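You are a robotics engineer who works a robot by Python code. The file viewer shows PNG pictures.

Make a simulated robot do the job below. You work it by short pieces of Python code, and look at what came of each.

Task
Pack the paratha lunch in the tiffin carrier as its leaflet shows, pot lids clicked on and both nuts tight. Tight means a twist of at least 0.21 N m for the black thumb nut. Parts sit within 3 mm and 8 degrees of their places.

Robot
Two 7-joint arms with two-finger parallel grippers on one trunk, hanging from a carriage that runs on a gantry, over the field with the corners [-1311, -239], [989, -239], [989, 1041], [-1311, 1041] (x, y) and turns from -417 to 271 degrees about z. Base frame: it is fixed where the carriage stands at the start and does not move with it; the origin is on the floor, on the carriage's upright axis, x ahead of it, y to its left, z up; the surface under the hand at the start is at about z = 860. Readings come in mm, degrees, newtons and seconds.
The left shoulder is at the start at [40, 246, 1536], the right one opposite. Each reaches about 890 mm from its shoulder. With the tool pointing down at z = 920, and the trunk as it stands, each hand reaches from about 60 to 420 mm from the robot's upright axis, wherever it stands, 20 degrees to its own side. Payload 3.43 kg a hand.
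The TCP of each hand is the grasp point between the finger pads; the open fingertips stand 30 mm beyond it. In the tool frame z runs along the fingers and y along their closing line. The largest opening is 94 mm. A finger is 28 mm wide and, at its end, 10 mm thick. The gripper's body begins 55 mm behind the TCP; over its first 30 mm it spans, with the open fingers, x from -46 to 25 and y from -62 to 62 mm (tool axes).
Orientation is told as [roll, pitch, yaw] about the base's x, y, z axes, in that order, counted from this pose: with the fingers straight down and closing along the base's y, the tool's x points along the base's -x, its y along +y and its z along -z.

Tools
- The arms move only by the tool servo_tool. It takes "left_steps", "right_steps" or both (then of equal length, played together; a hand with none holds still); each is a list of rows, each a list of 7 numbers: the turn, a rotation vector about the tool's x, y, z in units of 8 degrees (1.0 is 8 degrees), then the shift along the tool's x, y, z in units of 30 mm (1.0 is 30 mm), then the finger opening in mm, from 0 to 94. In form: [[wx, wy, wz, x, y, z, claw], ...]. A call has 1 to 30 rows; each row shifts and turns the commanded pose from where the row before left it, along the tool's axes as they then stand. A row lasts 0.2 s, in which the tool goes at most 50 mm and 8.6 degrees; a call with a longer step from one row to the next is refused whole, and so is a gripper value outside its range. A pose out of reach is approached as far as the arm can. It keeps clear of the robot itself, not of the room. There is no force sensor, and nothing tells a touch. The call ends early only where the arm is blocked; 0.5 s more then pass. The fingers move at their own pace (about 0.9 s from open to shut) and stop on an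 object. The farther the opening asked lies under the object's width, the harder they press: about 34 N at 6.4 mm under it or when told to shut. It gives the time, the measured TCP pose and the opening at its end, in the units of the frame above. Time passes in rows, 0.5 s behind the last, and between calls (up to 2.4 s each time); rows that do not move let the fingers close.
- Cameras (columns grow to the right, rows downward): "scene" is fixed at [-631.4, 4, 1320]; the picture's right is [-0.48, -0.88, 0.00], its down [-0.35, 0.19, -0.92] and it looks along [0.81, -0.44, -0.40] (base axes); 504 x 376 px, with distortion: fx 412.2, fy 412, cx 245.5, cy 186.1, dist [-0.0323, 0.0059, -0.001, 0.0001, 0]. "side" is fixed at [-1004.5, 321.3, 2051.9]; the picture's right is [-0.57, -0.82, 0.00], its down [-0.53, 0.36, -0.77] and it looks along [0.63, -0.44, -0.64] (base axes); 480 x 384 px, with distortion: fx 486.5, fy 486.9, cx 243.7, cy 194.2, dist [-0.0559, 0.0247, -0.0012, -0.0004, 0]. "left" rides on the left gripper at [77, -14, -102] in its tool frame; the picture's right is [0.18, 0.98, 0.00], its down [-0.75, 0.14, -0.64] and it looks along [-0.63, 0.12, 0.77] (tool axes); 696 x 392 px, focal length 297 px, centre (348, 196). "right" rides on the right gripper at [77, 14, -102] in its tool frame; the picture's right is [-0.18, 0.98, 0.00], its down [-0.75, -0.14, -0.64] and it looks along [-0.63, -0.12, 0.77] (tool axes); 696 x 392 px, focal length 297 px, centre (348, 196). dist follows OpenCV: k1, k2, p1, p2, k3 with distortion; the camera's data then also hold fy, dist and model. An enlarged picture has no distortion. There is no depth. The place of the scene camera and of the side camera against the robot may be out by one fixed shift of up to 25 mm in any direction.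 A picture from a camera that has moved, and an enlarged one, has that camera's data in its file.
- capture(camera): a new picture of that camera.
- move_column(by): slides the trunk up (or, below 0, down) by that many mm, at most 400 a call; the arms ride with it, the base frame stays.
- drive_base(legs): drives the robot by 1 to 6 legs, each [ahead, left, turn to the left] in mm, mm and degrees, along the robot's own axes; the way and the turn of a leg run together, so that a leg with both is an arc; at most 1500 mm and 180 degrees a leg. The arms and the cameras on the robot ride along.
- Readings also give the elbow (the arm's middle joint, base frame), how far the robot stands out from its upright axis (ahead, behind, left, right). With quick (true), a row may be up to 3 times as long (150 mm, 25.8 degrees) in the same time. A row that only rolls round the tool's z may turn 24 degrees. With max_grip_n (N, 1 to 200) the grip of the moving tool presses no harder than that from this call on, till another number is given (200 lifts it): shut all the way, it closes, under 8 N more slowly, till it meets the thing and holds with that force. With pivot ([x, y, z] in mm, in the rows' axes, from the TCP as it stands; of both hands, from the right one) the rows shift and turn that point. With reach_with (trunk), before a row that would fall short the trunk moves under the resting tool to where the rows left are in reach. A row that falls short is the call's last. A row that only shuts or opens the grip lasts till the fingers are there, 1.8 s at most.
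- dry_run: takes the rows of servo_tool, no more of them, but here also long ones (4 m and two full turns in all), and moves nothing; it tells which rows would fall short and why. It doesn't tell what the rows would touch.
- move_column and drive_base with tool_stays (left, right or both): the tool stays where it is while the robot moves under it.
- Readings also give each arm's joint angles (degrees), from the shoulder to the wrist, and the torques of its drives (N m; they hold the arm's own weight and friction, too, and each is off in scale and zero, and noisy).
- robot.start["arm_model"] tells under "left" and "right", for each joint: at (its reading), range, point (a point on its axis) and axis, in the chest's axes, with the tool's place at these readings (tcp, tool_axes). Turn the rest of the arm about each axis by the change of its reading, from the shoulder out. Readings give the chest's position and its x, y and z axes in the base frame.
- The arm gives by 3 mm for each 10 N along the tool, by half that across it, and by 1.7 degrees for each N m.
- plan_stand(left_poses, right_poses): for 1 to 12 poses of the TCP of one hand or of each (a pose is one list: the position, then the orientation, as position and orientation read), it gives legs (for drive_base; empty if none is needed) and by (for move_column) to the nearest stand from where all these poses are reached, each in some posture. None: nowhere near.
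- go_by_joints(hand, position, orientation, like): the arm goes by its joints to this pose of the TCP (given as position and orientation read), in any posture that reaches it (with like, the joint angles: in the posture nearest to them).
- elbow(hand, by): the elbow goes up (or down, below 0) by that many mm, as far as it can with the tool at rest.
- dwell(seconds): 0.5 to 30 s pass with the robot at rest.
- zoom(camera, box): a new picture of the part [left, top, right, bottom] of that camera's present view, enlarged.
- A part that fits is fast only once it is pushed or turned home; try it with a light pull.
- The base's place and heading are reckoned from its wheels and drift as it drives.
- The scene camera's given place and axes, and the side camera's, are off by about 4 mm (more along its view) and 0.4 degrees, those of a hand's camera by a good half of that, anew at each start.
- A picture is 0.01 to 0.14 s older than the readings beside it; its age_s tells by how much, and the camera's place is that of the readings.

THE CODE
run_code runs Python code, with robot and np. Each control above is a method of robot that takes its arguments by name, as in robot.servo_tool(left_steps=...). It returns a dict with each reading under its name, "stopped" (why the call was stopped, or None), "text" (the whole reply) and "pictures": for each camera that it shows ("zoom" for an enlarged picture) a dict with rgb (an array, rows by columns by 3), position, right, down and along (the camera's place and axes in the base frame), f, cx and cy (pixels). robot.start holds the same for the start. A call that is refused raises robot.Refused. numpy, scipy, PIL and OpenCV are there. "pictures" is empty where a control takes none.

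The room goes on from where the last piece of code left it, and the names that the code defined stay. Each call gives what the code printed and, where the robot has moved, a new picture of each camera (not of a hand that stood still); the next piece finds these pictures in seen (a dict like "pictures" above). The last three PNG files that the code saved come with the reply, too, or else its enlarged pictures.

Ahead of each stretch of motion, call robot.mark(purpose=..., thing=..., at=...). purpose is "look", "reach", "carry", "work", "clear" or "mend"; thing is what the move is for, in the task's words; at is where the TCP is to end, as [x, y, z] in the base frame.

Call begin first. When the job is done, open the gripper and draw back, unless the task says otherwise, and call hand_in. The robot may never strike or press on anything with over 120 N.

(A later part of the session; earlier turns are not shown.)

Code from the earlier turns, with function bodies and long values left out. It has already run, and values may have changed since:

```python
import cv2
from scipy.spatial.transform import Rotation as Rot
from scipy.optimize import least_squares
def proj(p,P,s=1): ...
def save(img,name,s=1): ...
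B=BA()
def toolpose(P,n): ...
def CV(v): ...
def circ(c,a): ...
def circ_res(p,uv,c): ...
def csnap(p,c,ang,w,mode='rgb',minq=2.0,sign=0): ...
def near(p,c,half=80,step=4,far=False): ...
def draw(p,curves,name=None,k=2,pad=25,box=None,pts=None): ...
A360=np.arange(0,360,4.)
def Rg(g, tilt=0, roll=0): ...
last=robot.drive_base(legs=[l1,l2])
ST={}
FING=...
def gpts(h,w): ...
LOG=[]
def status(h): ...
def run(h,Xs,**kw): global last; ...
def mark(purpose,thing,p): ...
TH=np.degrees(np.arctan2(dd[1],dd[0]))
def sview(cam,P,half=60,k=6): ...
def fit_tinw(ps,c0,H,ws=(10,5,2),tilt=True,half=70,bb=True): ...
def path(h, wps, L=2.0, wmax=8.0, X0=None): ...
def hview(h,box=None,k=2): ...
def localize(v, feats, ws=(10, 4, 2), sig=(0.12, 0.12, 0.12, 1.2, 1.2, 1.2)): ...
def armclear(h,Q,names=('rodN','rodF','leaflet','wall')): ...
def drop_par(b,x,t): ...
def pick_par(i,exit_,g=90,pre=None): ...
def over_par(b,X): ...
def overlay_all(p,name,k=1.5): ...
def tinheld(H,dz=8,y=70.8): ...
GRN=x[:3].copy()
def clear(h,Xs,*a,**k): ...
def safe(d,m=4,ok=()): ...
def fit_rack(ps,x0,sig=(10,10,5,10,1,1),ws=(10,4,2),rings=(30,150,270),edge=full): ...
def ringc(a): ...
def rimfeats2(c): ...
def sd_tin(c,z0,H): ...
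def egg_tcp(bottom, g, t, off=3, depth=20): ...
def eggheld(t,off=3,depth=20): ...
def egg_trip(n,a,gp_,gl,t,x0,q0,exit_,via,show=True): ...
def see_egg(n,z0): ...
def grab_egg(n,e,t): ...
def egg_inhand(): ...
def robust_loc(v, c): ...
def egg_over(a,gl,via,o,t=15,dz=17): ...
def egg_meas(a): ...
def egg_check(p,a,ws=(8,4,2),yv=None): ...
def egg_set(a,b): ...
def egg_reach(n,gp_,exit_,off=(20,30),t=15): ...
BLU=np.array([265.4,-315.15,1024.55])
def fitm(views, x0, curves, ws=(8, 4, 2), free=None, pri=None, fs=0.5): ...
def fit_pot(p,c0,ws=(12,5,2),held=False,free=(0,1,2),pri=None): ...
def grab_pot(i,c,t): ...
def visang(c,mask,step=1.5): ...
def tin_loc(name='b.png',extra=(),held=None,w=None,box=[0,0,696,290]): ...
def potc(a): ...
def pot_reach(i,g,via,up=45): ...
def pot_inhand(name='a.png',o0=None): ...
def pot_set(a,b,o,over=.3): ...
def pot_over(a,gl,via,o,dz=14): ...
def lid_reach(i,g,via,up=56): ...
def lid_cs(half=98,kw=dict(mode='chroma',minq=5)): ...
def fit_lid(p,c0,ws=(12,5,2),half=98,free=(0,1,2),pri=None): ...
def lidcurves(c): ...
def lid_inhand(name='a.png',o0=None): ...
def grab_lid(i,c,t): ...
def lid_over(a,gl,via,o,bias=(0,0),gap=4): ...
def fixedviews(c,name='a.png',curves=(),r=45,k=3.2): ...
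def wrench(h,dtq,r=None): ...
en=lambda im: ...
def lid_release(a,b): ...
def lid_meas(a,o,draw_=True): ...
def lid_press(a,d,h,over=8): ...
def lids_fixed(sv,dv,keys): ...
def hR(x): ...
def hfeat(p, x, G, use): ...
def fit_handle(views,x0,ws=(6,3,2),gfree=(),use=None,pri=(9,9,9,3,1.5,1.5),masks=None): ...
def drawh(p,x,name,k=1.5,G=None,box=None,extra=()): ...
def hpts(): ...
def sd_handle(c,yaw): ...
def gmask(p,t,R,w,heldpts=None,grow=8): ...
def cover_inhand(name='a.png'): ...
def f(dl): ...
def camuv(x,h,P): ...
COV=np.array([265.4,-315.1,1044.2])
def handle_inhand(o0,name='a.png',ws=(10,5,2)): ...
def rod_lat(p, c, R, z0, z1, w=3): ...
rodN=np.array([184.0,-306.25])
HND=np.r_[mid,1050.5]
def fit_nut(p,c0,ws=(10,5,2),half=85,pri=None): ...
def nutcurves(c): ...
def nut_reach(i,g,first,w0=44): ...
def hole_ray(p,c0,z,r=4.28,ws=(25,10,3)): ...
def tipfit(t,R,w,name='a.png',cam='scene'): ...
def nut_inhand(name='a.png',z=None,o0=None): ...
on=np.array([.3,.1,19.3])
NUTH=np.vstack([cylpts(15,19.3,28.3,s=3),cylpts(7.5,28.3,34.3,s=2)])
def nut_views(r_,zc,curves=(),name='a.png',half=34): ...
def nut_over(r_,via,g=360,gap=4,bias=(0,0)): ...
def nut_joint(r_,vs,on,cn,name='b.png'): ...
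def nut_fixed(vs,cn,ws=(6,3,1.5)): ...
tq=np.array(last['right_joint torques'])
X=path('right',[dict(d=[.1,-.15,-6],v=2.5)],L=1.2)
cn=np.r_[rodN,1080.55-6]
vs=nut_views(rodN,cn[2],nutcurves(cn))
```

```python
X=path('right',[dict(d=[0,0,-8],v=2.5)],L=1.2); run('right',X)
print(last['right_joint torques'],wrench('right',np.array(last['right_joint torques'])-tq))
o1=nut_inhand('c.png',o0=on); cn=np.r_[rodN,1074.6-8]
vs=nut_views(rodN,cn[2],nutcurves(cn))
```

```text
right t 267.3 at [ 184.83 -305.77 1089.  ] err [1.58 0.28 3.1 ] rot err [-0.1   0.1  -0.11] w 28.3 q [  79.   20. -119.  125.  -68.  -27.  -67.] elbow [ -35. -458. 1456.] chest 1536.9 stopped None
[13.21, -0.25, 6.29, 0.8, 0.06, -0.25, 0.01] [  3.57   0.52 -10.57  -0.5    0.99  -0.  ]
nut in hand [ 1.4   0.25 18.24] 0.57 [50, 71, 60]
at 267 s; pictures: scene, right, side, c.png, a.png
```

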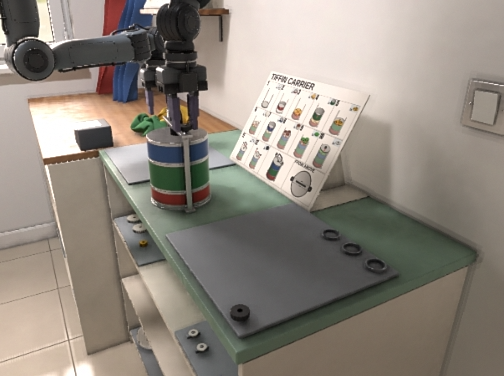

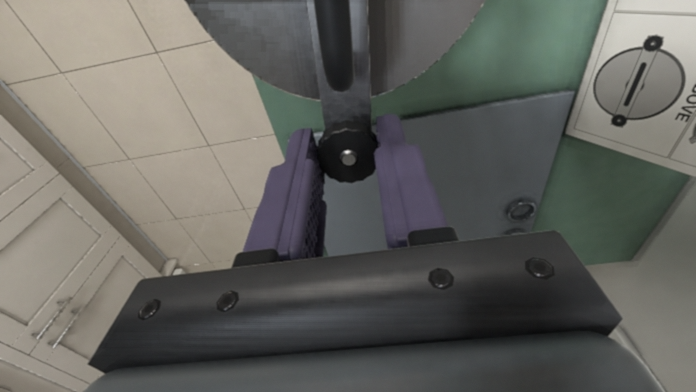

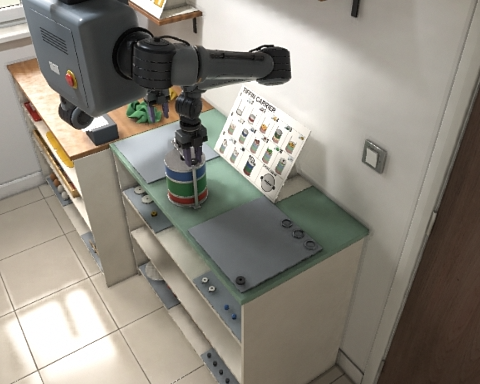

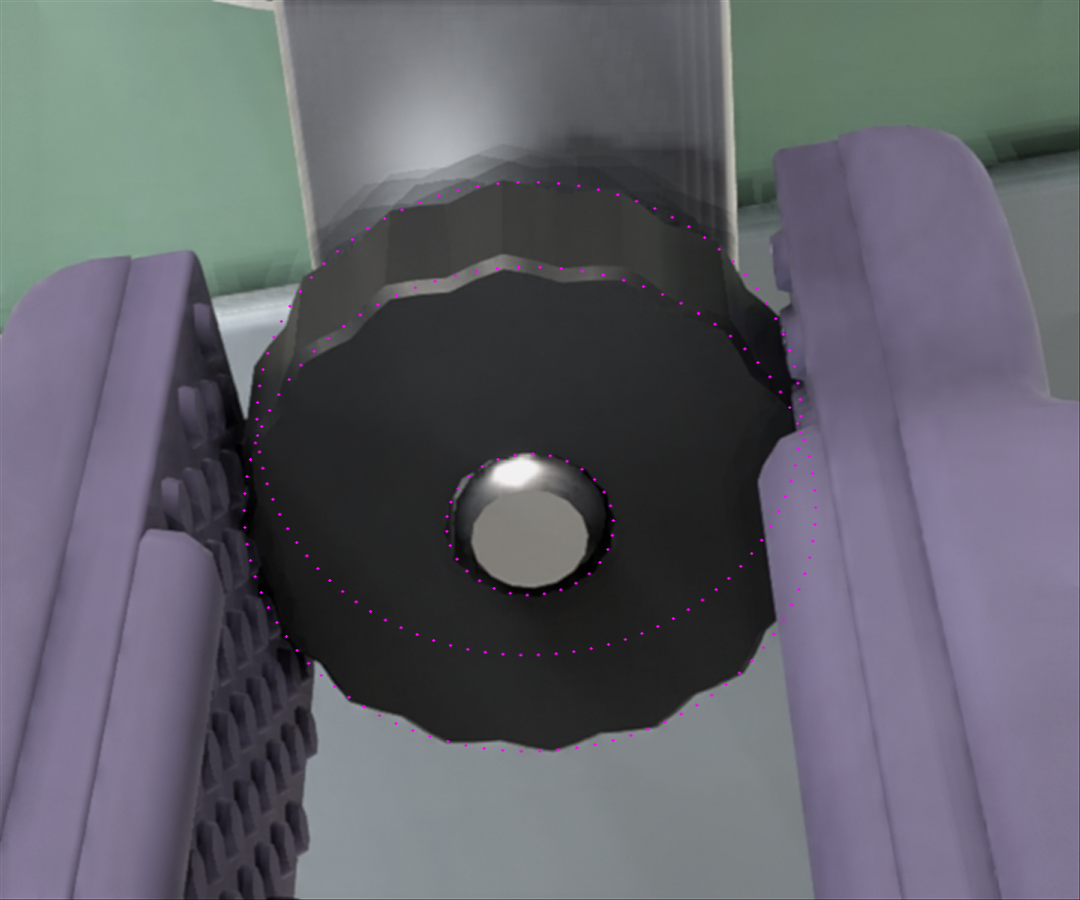

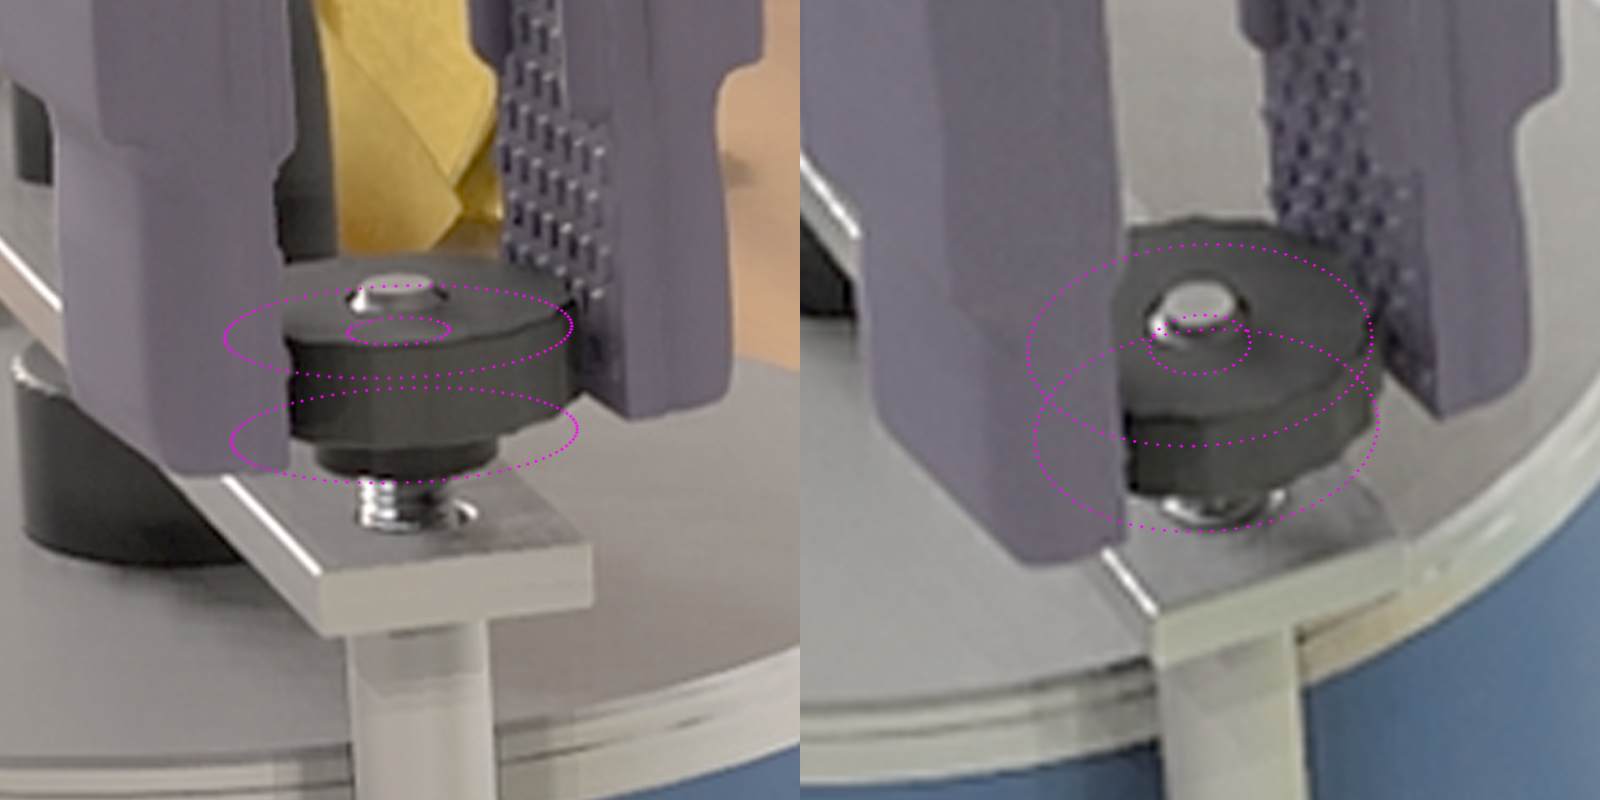

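```python
print({k:(v.min(0),v.max(0)) for k,v in FING.items()})
for z in(1088.7,1086.5,1084):
    for w_ in(30,34,36):
        Xs=np.array([[*rodN,z,g,0,0,w_] for g in np.arange(360,170,-5.)]); print(z,w_,end=' '); clear('right',Xs,thr=8,sub=1,skip=('rodN',))
vh=hview('right',[200,0,500,240],3); p=CV(vh); t,R=toolpose(B.p,vh['pose'])
# handle's leg against the rod tip, in the hand picture
xr,r,n,ob=fitm([p],[*rodN,1070.5,3.0],[(lambda x:x,lambda p,c:near(p,c,110,6,far=True),dict(sign=-1,minq=3),1)],ws=(14,5,2),free=(0,1,3)); print('rod tip',xr,r,n,'tcp',t,'in tool',R.T@(xr[:3]-t))
xl,r,n,ob=fitm([p],[*(rodN+40*np.array([np.cos(np.radians(TH)),np.sin(np.radians(TH))])+xr[:2]-rodN),1050.5,4.85],[(lambda x:x,lambda p,c:near(p,c,40,4),dict(sign=1,minq=1),1)],ws=(6,3),free=(0,1)); print(xl,r,n)
H_,W_=p['rgb'].shape[:2]; xx=np.r_[HND+np.r_[xr[:2]-rodN,0],TH,0,0]; drawh(p,xx,'a.png',1.4,box=[0,0,W_,H_],extra=[circ(xr,A360[::3])]+[np.array([[*(xx[:2]+np.array([np.cos(np.radians(TH)),np.sin(np.radians(TH))])*(-30-16.85*np.cos(a))),1050.5+26.9+16.85*np.sin(a)] for a in np.linspace(0,1.57,12)])]);
Pf=np.array([[*rodN,1055],[*rodN,1125],[rodN[0],rodN[1]+35,1080],[rodN[0],rodN[1]-35,1080]]); v=sview('side',Pf); q=CV(v); tt=np.r_[rodN-[.7,0],1088.7]; G=gpts('right',30)
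uv=proj(q,Pf); box=[int(uv[:,0].min()-25),int(uv[:,1].min()-10),int(uv[:,0].max()+25),int(uv[:,1].max()+25)]; q['rgb']=(255*(q['rgb']/255.)**.6).astype(np.uint8)
draw(q,[np.array([[sx*14,sy*(15+k),z] for sx in(-1,1) for sy in(-1,1) for k,zs in((10,np.arange(0,31,3)),(14,np.arange(-30,1,3))) for z in zs])@Rg(360).T+tt],'b.png',k=6,box=box);
```

```text
{'tip': (array([-14.,   0.,   0.]), array([14., 10., 30.])), 'fin': (array([-15.,   0., -66.]), array([15. , 15.5,  0. ]))}
1088.7 30 rows 37 clear: fin-handle 5.8@1089, tip-handle 6.4@1089
1088.7 34 rows 37 clear: fin-handle 4.3@1089, tip-handle 4.6@1089
1088.7 36 rows 37 clear: fin-handle 3.5@1089, tip-handle 3.7@1089
1086.5 30 rows 37 clear: fin-handle 4.8@1086, tip-handle 6.0@1086
1086.5 34 rows 37 clear: fin-handle 3.2@1086, tip-handle 4.6@1086
1086.5 36 rows 37 clear: fin-handle 2.4@1086, tip-handle 3.7@1086
1084 30 rows 37 clear: tip-handle 3.5@1084, fin-handle 3.9@1084
1084 34 rows 37 clear: fin-handle 2.2@1084, tip-handle 3.5@1084
1084 36 rows 37 clear: fin-handle 1.3@1084, tip-handle 3.5@1084
rod tip [ 184.33 -306.59 1070.5     3.04] 0.01 [37] tcp [ 184.4 -306.6 1089.7] in tool [-0.01 -0.04 19.2 ]
[ 223.58 -309.48 1050.5     4.85] 0.26 [4]
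at 267 s; pictures: a.png, b.png
```

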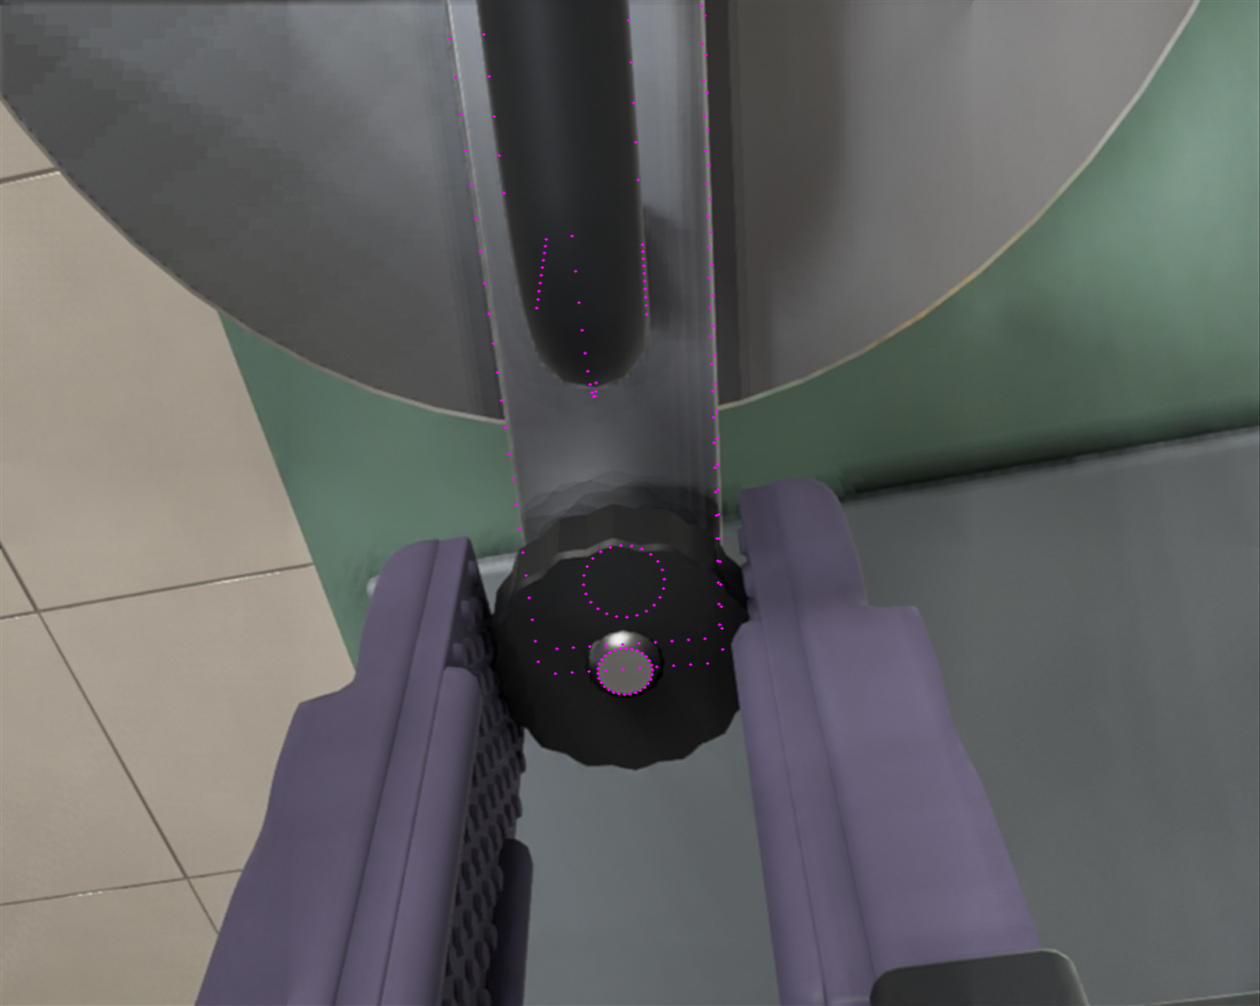

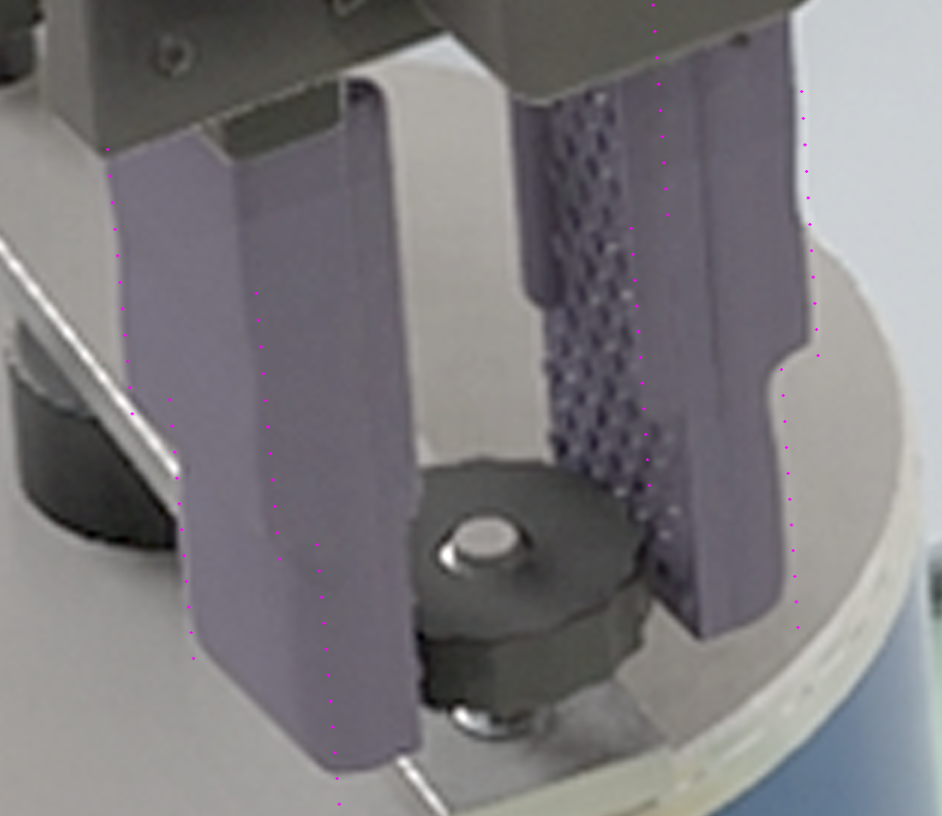

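```python
def ramp(total,top=22,first=(8,16),lastv=(14,6)):
    T=abs(total); s=sum(first)+sum(lastv)
    if T<=s+4: n=max(2,int(np.ceil(T/8))); return [total/n]*n
    n=int(np.ceil((T-s)/top)); return [np.sign(total)*a for a in list(first)+[(T-s)/n]*n+list(lastv)]
def roll(steps,w=0,pivot=None,pre=(),post=(),**kw):
    # steps: degrees clockwise (seen from above) per row; pre/post: whole rows before and behind
    global last
    rows=[list(r) for r in pre]+[[0,0,float(a)/8,0,0,0,float(w)] for a in steps]+[list(r) for r in post]
    if pivot is not None: kw['pivot']=[float(a) for a in pivot]
    last=robot.servo_tool(right_steps=rows,**kw); x=ST['right']; pv=np.zeros(3) if pivot is None else np.array(pivot,float)
    for r in rows:
        R=Rg(*x[3:6]); P_=x[:3]+R@pv+R@(30*np.array(r[3:6])); x[3]-=8*r[2]; x[:3]=P_-Rg(*x[3:6])@pv; x[6]=r[6]
    LOG.append(('right',x.copy(),{k:v for k,v in last.items() if k!='pictures'})); status('right'); print('torques',last['right_joint torques'],last["right joints allow a turn about the tool's z of"])
    if last['stopped']: print('!!!',last['text'][:1200])
def tipmeas(r_,name='c.png'):
    vh=hview('right',[290,100,410,200],6); p=CV(vh); t,R=toolpose(B.p,vh['pose'])
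    xr,r,n,ob=fitm([p],[*(t[:2]),1070.5,3.0],[(lambda x:x,lambda p,c:near(p,c,110,6,far=True),dict(sign=-1,minq=3),1)],ws=(28,8,3),free=(0,1,3)); print('rod tip in tool',R.T@(xr[:3]-t),'r',xr[3].round(2),r,n,'tcp',t)
    H_,W_=p['rgb'].shape[:2]
    if name: draw(p,[circ(xr,A360[::3])],name,k=1.3,box=[0,0,W_,H_])
    return xr,t,R
mark('work','black thumb nut',ST['right'])
roll(ramp(220,top=18),pivot=[.45,0,0])
tipmeas(rodN); vs=nut_views(rodN,1066.6,nutcurves(np.r_[rodN,1069.4]))
```

```text
right t 270.6 at [ 184.23 -306.47 1088.7 ] err [ 0.19 -0.13  2.8 ] rot err [0.26 0.31 0.29] w 28.3 q [  75.   22. -115.  124.  -72.  -28.  151.] elbow [ -46. -452. 1443.] chest 1535.9 stopped None
torques [14.77, -0.42, 7.1, 1.95, 0.15, -0.22, 0.07] [20.0, -330.0]
rod tip in tool [ 0.06 -0.02 18.23] r 3.01 0.23 [35] tcp [ 184.06 -306.61 1088.73]
at 271 s; pictures: scene, right, side, c.png, a.png
```

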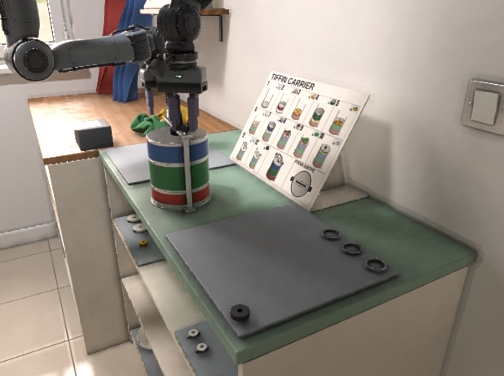

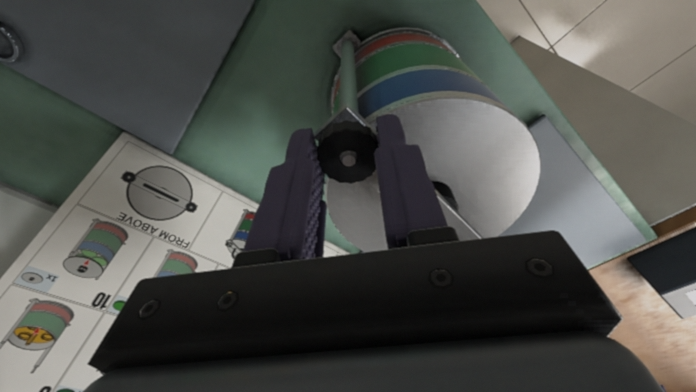

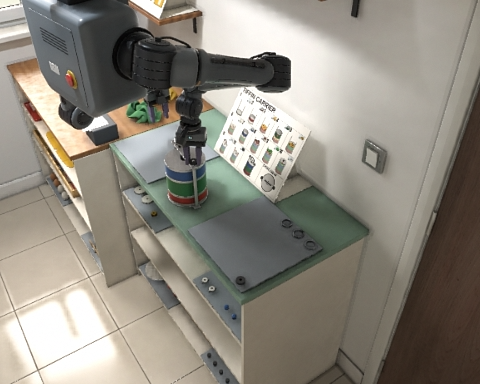

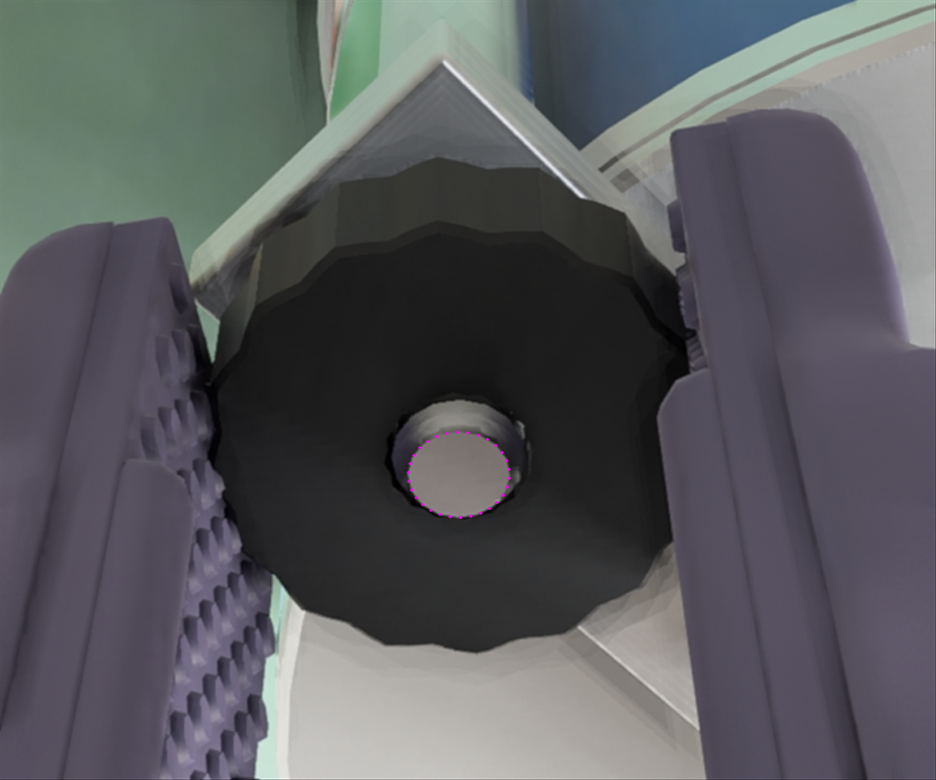

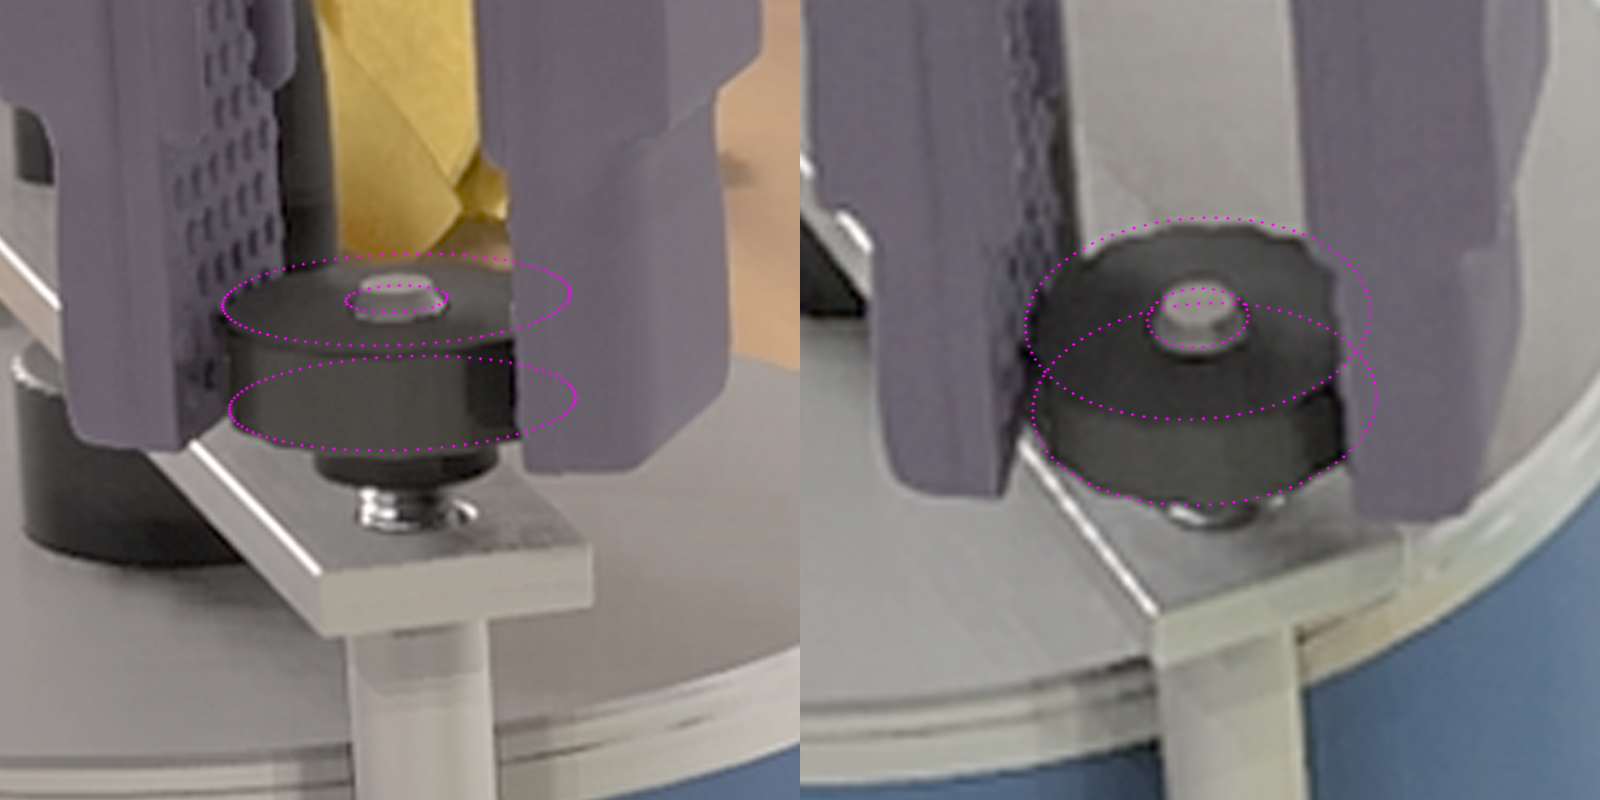

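```python
def back(deg=312,w=35,pv=.3,dz=0,dxy=(0,0)):
    pre=[[0,0,0,0,0,0,w]]
    if dz or np.any(dxy):
        d=Rg(*ST['right'][3:6]).T@np.r_[dxy,dz]/30; pre.append([0,0,-1.,*map(float,d),w]); roll(ramp(-(deg-8),top=23.5,first=(16,)),w=w,pivot=[pv,0,0],pre=pre)
    else: roll(ramp(-deg,top=23.5),w=w,pivot=[pv,0,0],pre=pre)
def fwd(deg=312,pv=.3,top=22,**kw): roll(ramp(deg,top=top),w=0,pivot=[pv,0,0],pre=[[0,0,0,0,0,0,0]],**kw)
back(312); xr,t,R=tipmeas(rodN)
```

```text
right t 274.6 at [ 185.63 -306.57 1086.7 ] err [ 1.8  -0.12  0.8 ] rot err [-0.2  -0.01  0.19] w 34.5 q [  91.   11. -133.  126.  -53.  -23. -155.] elbow [  16. -467. 1516.] chest 1536.0 stopped None
torques [14.93, 0.83, 6.89, 2.36, 0.08, -0.03, 0.0] [330.0, -20.0]
rod tip in tool [ 0.68 -1.34 15.96] r 3.0 0.23 [37] tcp [ 186.21 -306.85 1086.46]
at 275 s; pictures: scene, right, side, c.png
```

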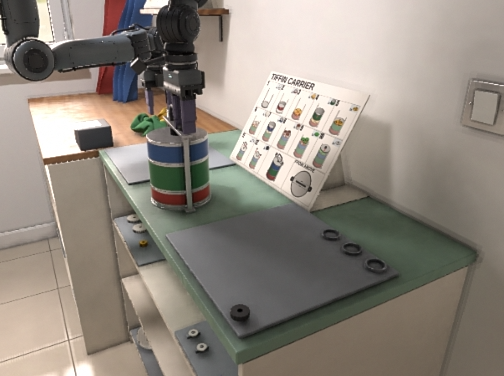

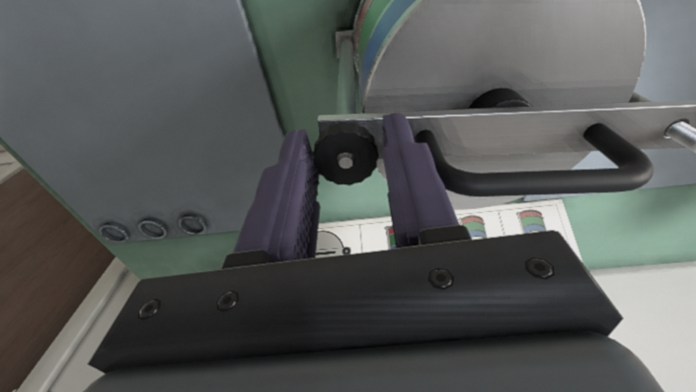

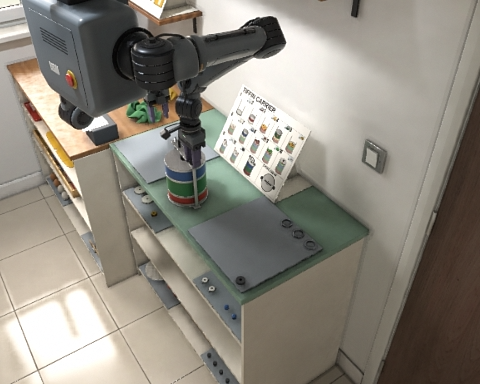

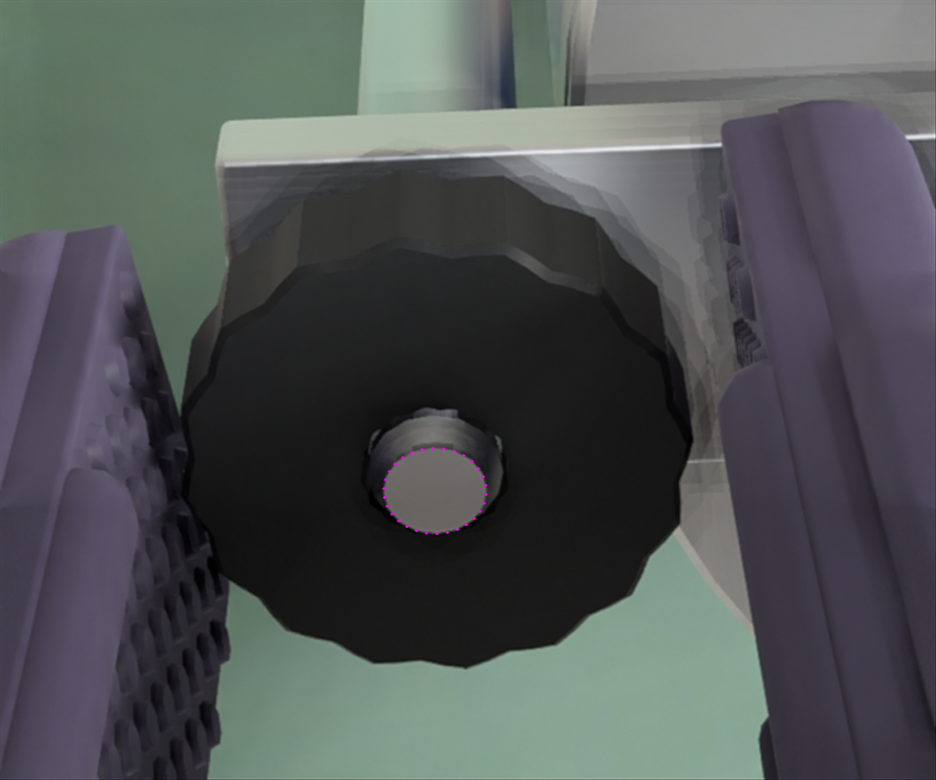

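```python
def fwd(deg=312,pv=.3,top=22,dxy=(0,0),dz=0,**kw):
    pre=[[0,0,0,0,0,0,0]]
    if dz or np.any(dxy):
        d=Rg(*ST['right'][3:6]).T@np.r_[dxy,dz]/30; pre=[[0,0,0,*map(float,d),ST['right'][6]]]+pre
    roll(ramp(deg,top=top),w=0,pivot=[pv,0,0],pre=pre,**kw)
def frame_check():
    sv=sview('scene',Pq2); dv=sview('side',Pq2); x=fit_tinw([CV(sv),CV(dv)],GRN,73.9,ws=(4,3,2)); print('rodN lateral',rod_lat(CV(sv),rodN,6,900,1040)[0],rod_lat(CV(dv),rodN,6,900,1040)[0]); return sv,dv
Pq2=np.vstack([circ([*BLU[:2],1075,95],A360),circ([*BLU[:2],860,95],A360)])
fwd(305,dxy=(-.9,.2))
xr,t,R=tipmeas(rodN); vs=nut_views(rodN,1066.6,nutcurves(np.r_[rodN,1067.6])); _=frame_check()
```

```text
right t 279.9 at [ 182.83 -307.27 1085.7 ] err [-0.34 -1.16 -0.2 ] rot err [ 0.    0.   -0.11] w 28.8 q [  75.   22. -115.  124.  -71.  -29.  143.] elbow [ -49. -452. 1436.] chest 1536.0 stopped None
torques [16.4, -0.67, 9.15, 5.29, -0.15, 0.27, 0.1] [30.0, -330.0]
rod tip in tool [ 0.23 -0.04 14.99] r 2.99 0.22 [35] tcp [ 184.19 -307.5  1085.49]
tin [ 266.24 -315.25  975.      0.17    0.51] n [66, 66, 4, 66, 65, 12] res 0.25
rodN lateral [0.09 6.  ] [0.15 6.  ]
at 280 s; pictures: scene, right, side, c.png, a.png
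```

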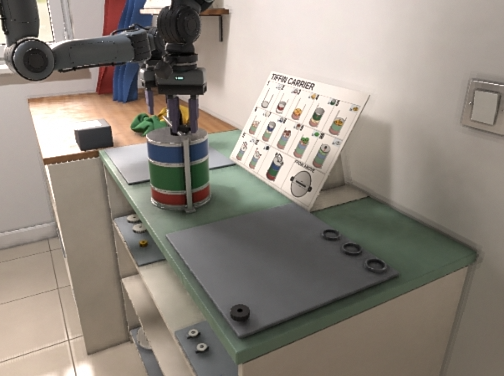

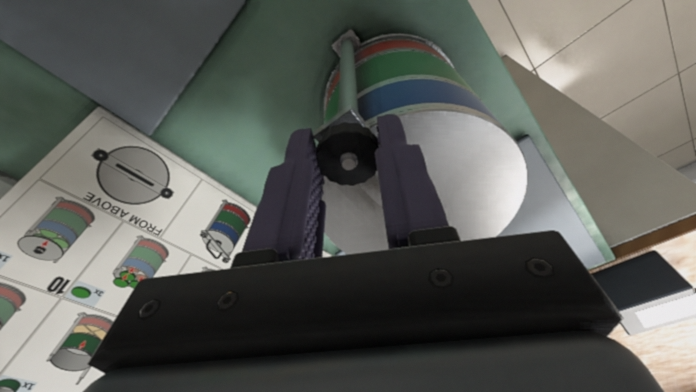

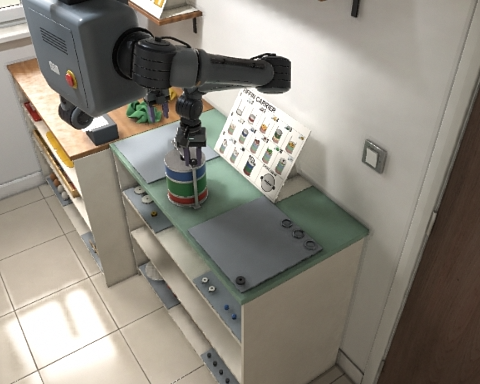

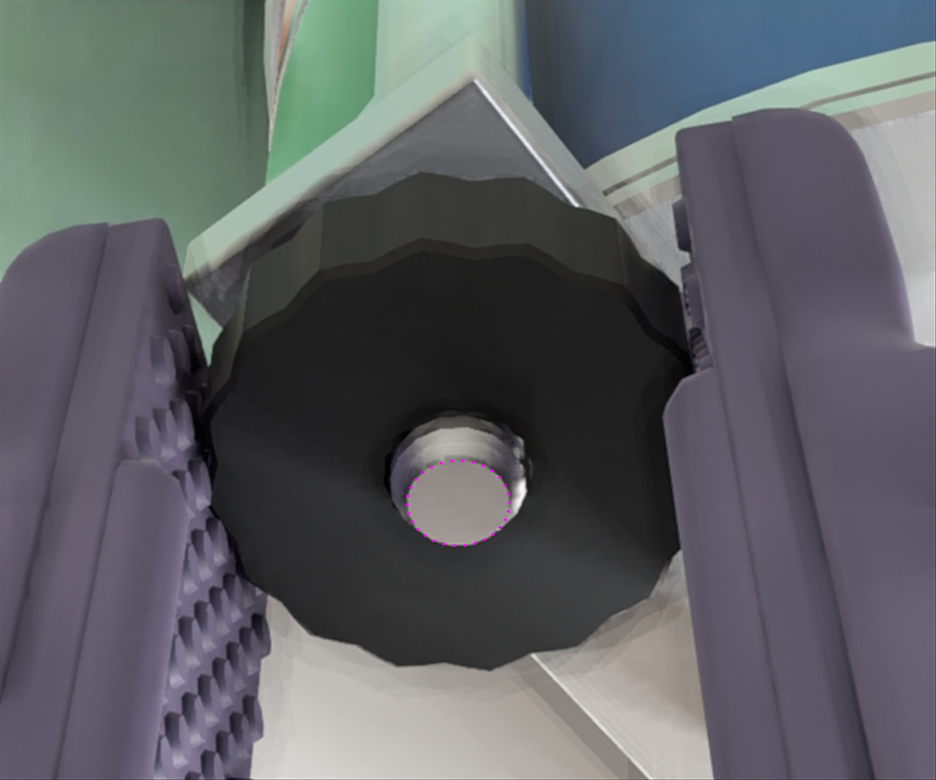

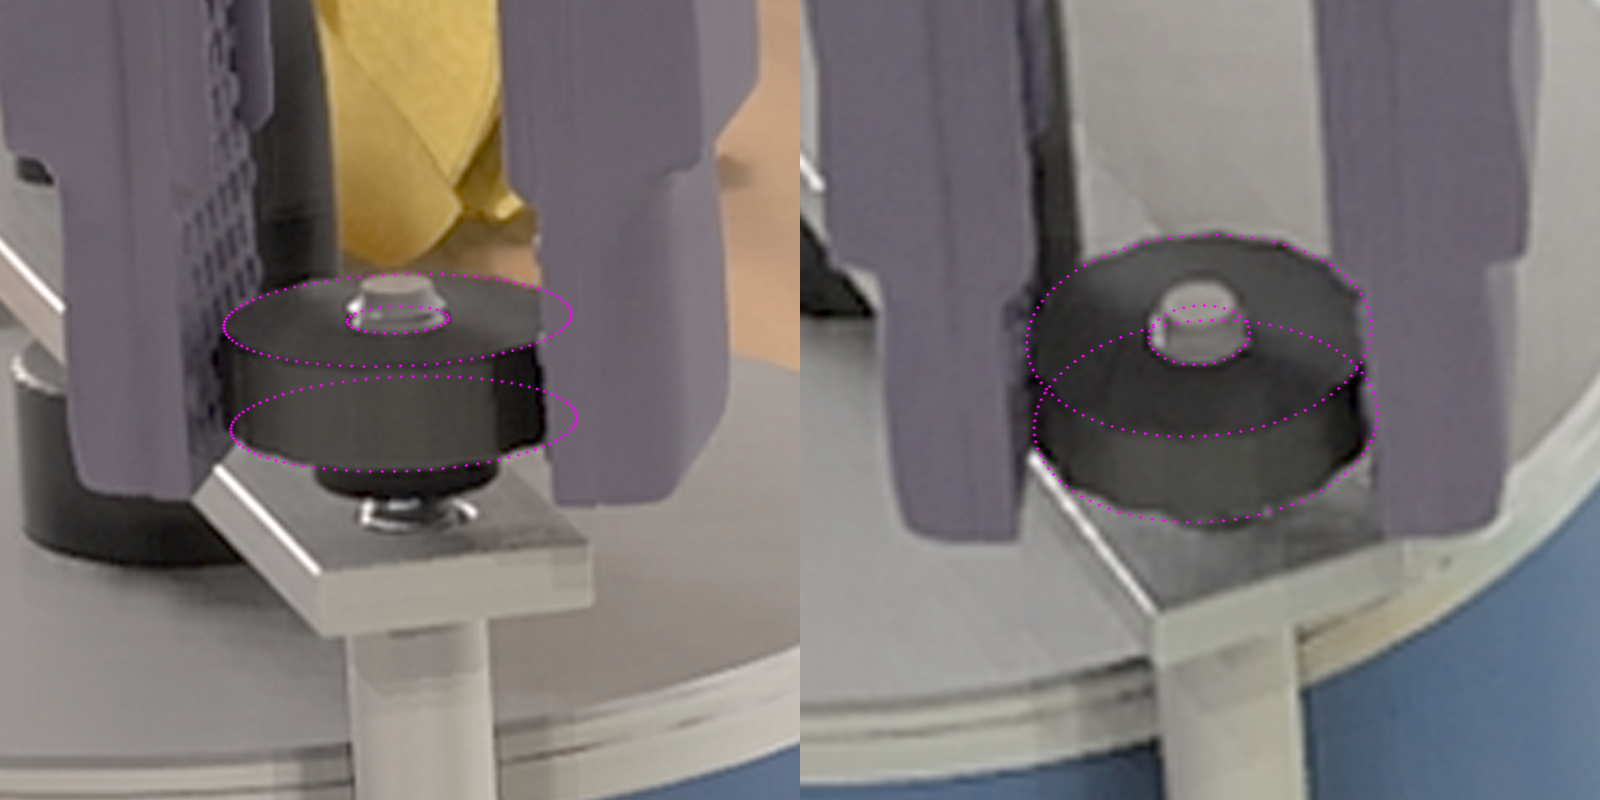

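```python
def fwd(deg=305,pv=.3,top=22,dxy=(0,0),dz=0,feed=1.0,**kw):
    pre=[[0,0,0,0,0,0,0]]
    if dz or np.any(dxy):
        d=Rg(*ST['right'][3:6]).T@np.r_[dxy,dz]/30; pre=[[0,0,0,*map(float,d),ST['right'][6]]]+pre
    pre.append([0,0,1.,0,0,feed/30,0]); roll(ramp(deg-8,top=top,first=(16,)),w=0,pivot=[pv,0,0],pre=pre,**kw)
print(wrench('right',np.array(last['right_joint torques'])-np.array([14.95,.25,7.6,2.95,0,0,0])))
back(305,dz=.6); xr,t,R=tipmeas(rodN,None); off=R@(R.T@(xr[:3]-t)-[.3,0,0]); print(off[:2])
if np.linalg.norm(off[:2])<1.0:
    fwd(305); xr,t,R=tipmeas(rodN); vs=nut_views(rodN,1066.6,nutcurves(np.r_[rodN,1066.55])+[circ([*rodN,1050.5,8],A360[::2])]); print(wrench('right',np.array(last['right_joint torques'])-np.array([14.95,.25,7.6,2.95,0,0,0])))
```

```text
[-0.13  3.33 11.45 -0.56  0.44 -0.07]
right t 284.6 at [ 183.53 -307.37 1087.7 ] err [ 0.6  -1.12  1.2 ] rot err [-0.2  -0.11 -0.01] w 35.5 q [  89.   12. -132.  126.  -54.  -24. -156.] elbow [   9. -467. 1512.] chest 1538.2 stopped None
torques [15.1, -0.46, 6.96, 2.08, -0.01, 0.0, 0.02] [330.0, -20.0]
rod tip in tool [ 0.15  0.1  16.75] r 3.01 0.23 [35] tcp [ 184.05 -307.16 1087.25]
[ 0.12 -0.24]
right t 289.0 at [ 184.73 -307.27 1085.9 ] err [ 1.56 -1.16  0.4 ] rot err [0.05 0.08 0.09] w 29.7 q [  74.   23. -114.  124.  -73.  -29.  143.] elbow [ -49. -445. 1433.] chest 1535.6 stopped None
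torques [15.02, -1.45, 9.22, 3.14, 0.27, -0.3, 0.08] [30.0, -320.0]
rod tip in tool [ 0.53  0.   15.06] r 2.99 0.19 [33] tcp [ 185.25 -307.38 1085.56]
[ 5.93  2.21  1.66 -0.65  1.12 -0.14]
at 289 s; pictures: scene, side, c.png, a.png
```

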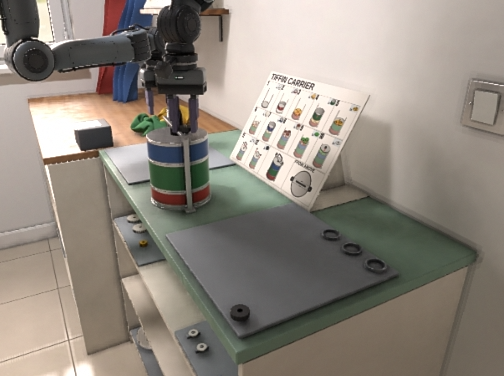

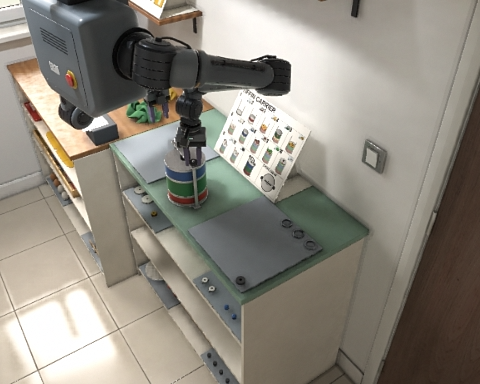

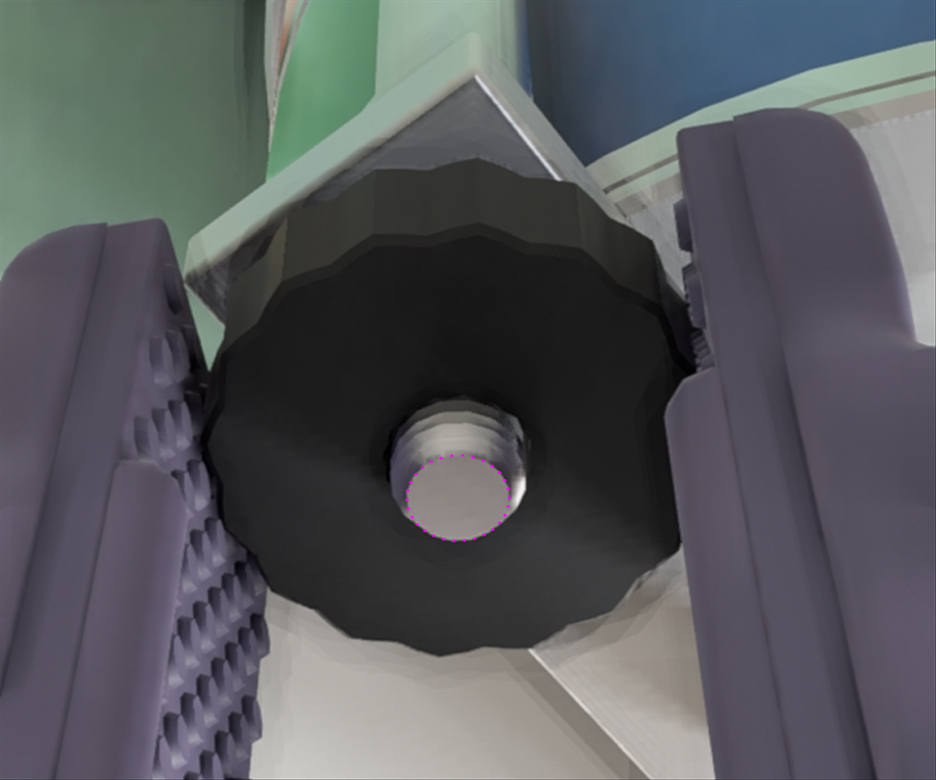

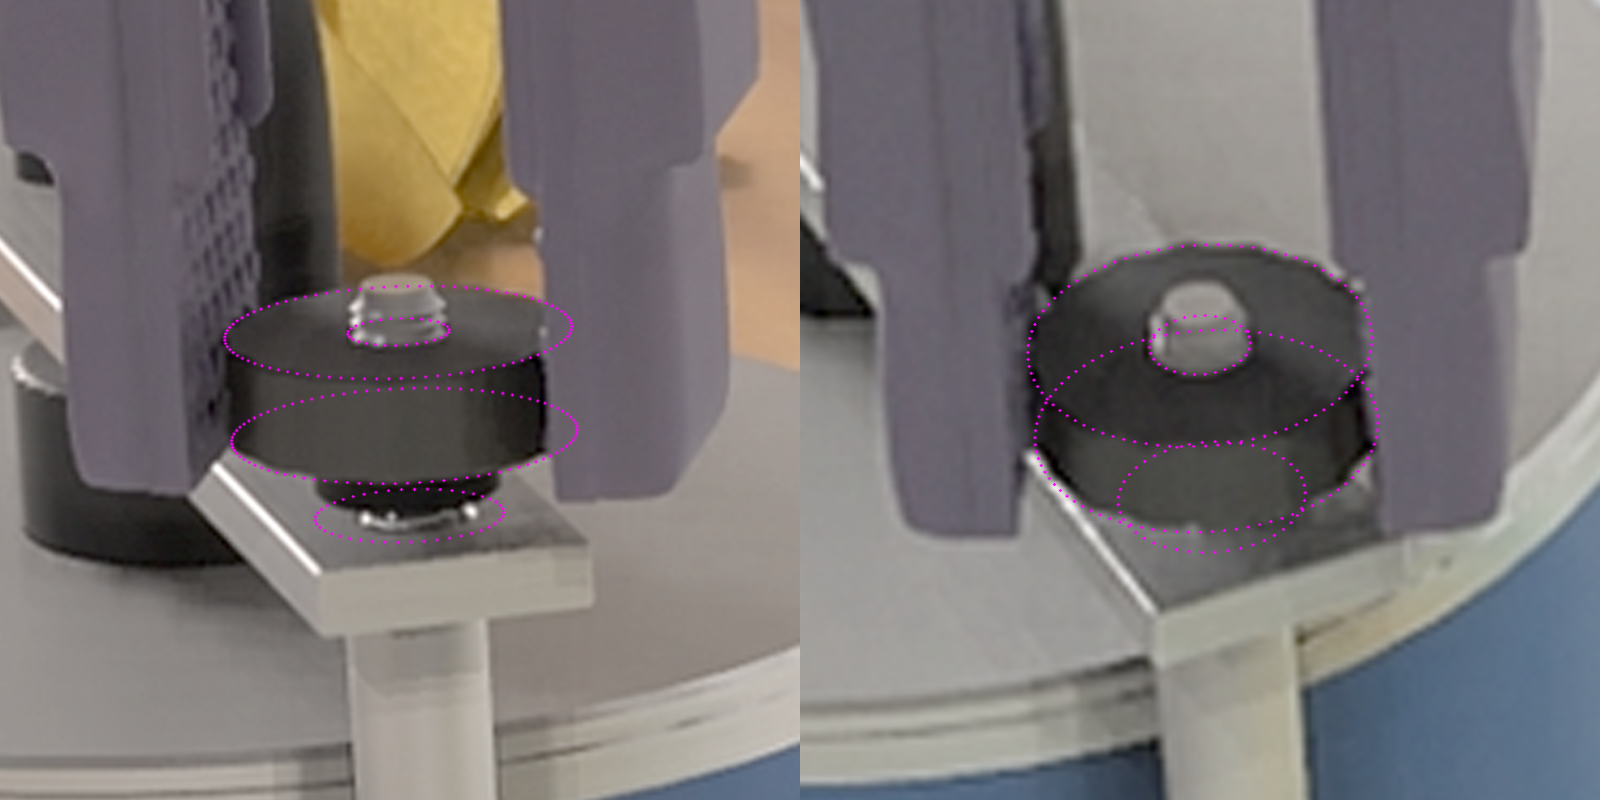

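```python
def stroke(r_,ztop,deg=305,dz=.6,look=True,**kw):
    back(deg,dz=dz); xr,t,R=tipmeas(r_,None); off=R@(R.T@(xr[:3]-t)-[.3,0,0]); print('off',off[:2]); stroke.ref=hview('right',[290,100,410,200],6)
    if np.linalg.norm(off[:2])>2.2 or abs(xr[3]-3)>.25: print('CHECK'); return
    fwd(deg,dxy=.7*off[:2] if np.linalg.norm(off[:2])>1.0 else (0,0),**kw)
    if look:
        tipmeas(r_,None); v=hview('right',[290,100,410,200],6); save(np.hstack([en(stroke.ref['rgb']),en(v['rgb'])]),'c.png')
        nut_views(r_,1066.6,nutcurves(np.r_[r_,ztop])+[circ([*r_,1050.5,8],A360[::2])])
stroke(rodN,1065.5)
```

```text
right t 293.3 at [ 184.03 -306.77 1086.3 ] err [ 1.1  -0.52  0.2 ] rot err [-0.2   0.09  0.09] w 35.5 q [  89.   13. -131.  126.  -56.  -24. -156.] elbow [   6. -467. 1509.] chest 1535.6 stopped None
torques [16.08, 0.54, 6.8, 2.79, 0.01, 0.03, 0.05] [330.0, -20.0]
rod tip in tool [ 0.11  0.09 16.28] r 2.98 0.26 [33] tcp [ 184.4  -306.62 1086.78]
off [ 0.05 -0.25]
right t 297.9 at [ 183.93 -306.87 1085.7 ] err [ 0.76 -0.76  0.6 ] rot err [-0.03  0.14  0.09] w 29.3 q [  76.   22. -116.  124.  -70.  -28.  144.] elbow [ -42. -448. 1443.] chest 1536.5 stopped None
torques [14.8, 0.12, 8.36, 3.06, -0.14, 0.03, -0.02] [30.0, -320.0]
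rod tip in tool [ 0.66 -0.06 15.26] r 2.99 0.21 [33] tcp [ 184.85 -307.24 1085.75]
at 298 s; pictures: scene, side, c.png, a.png
```

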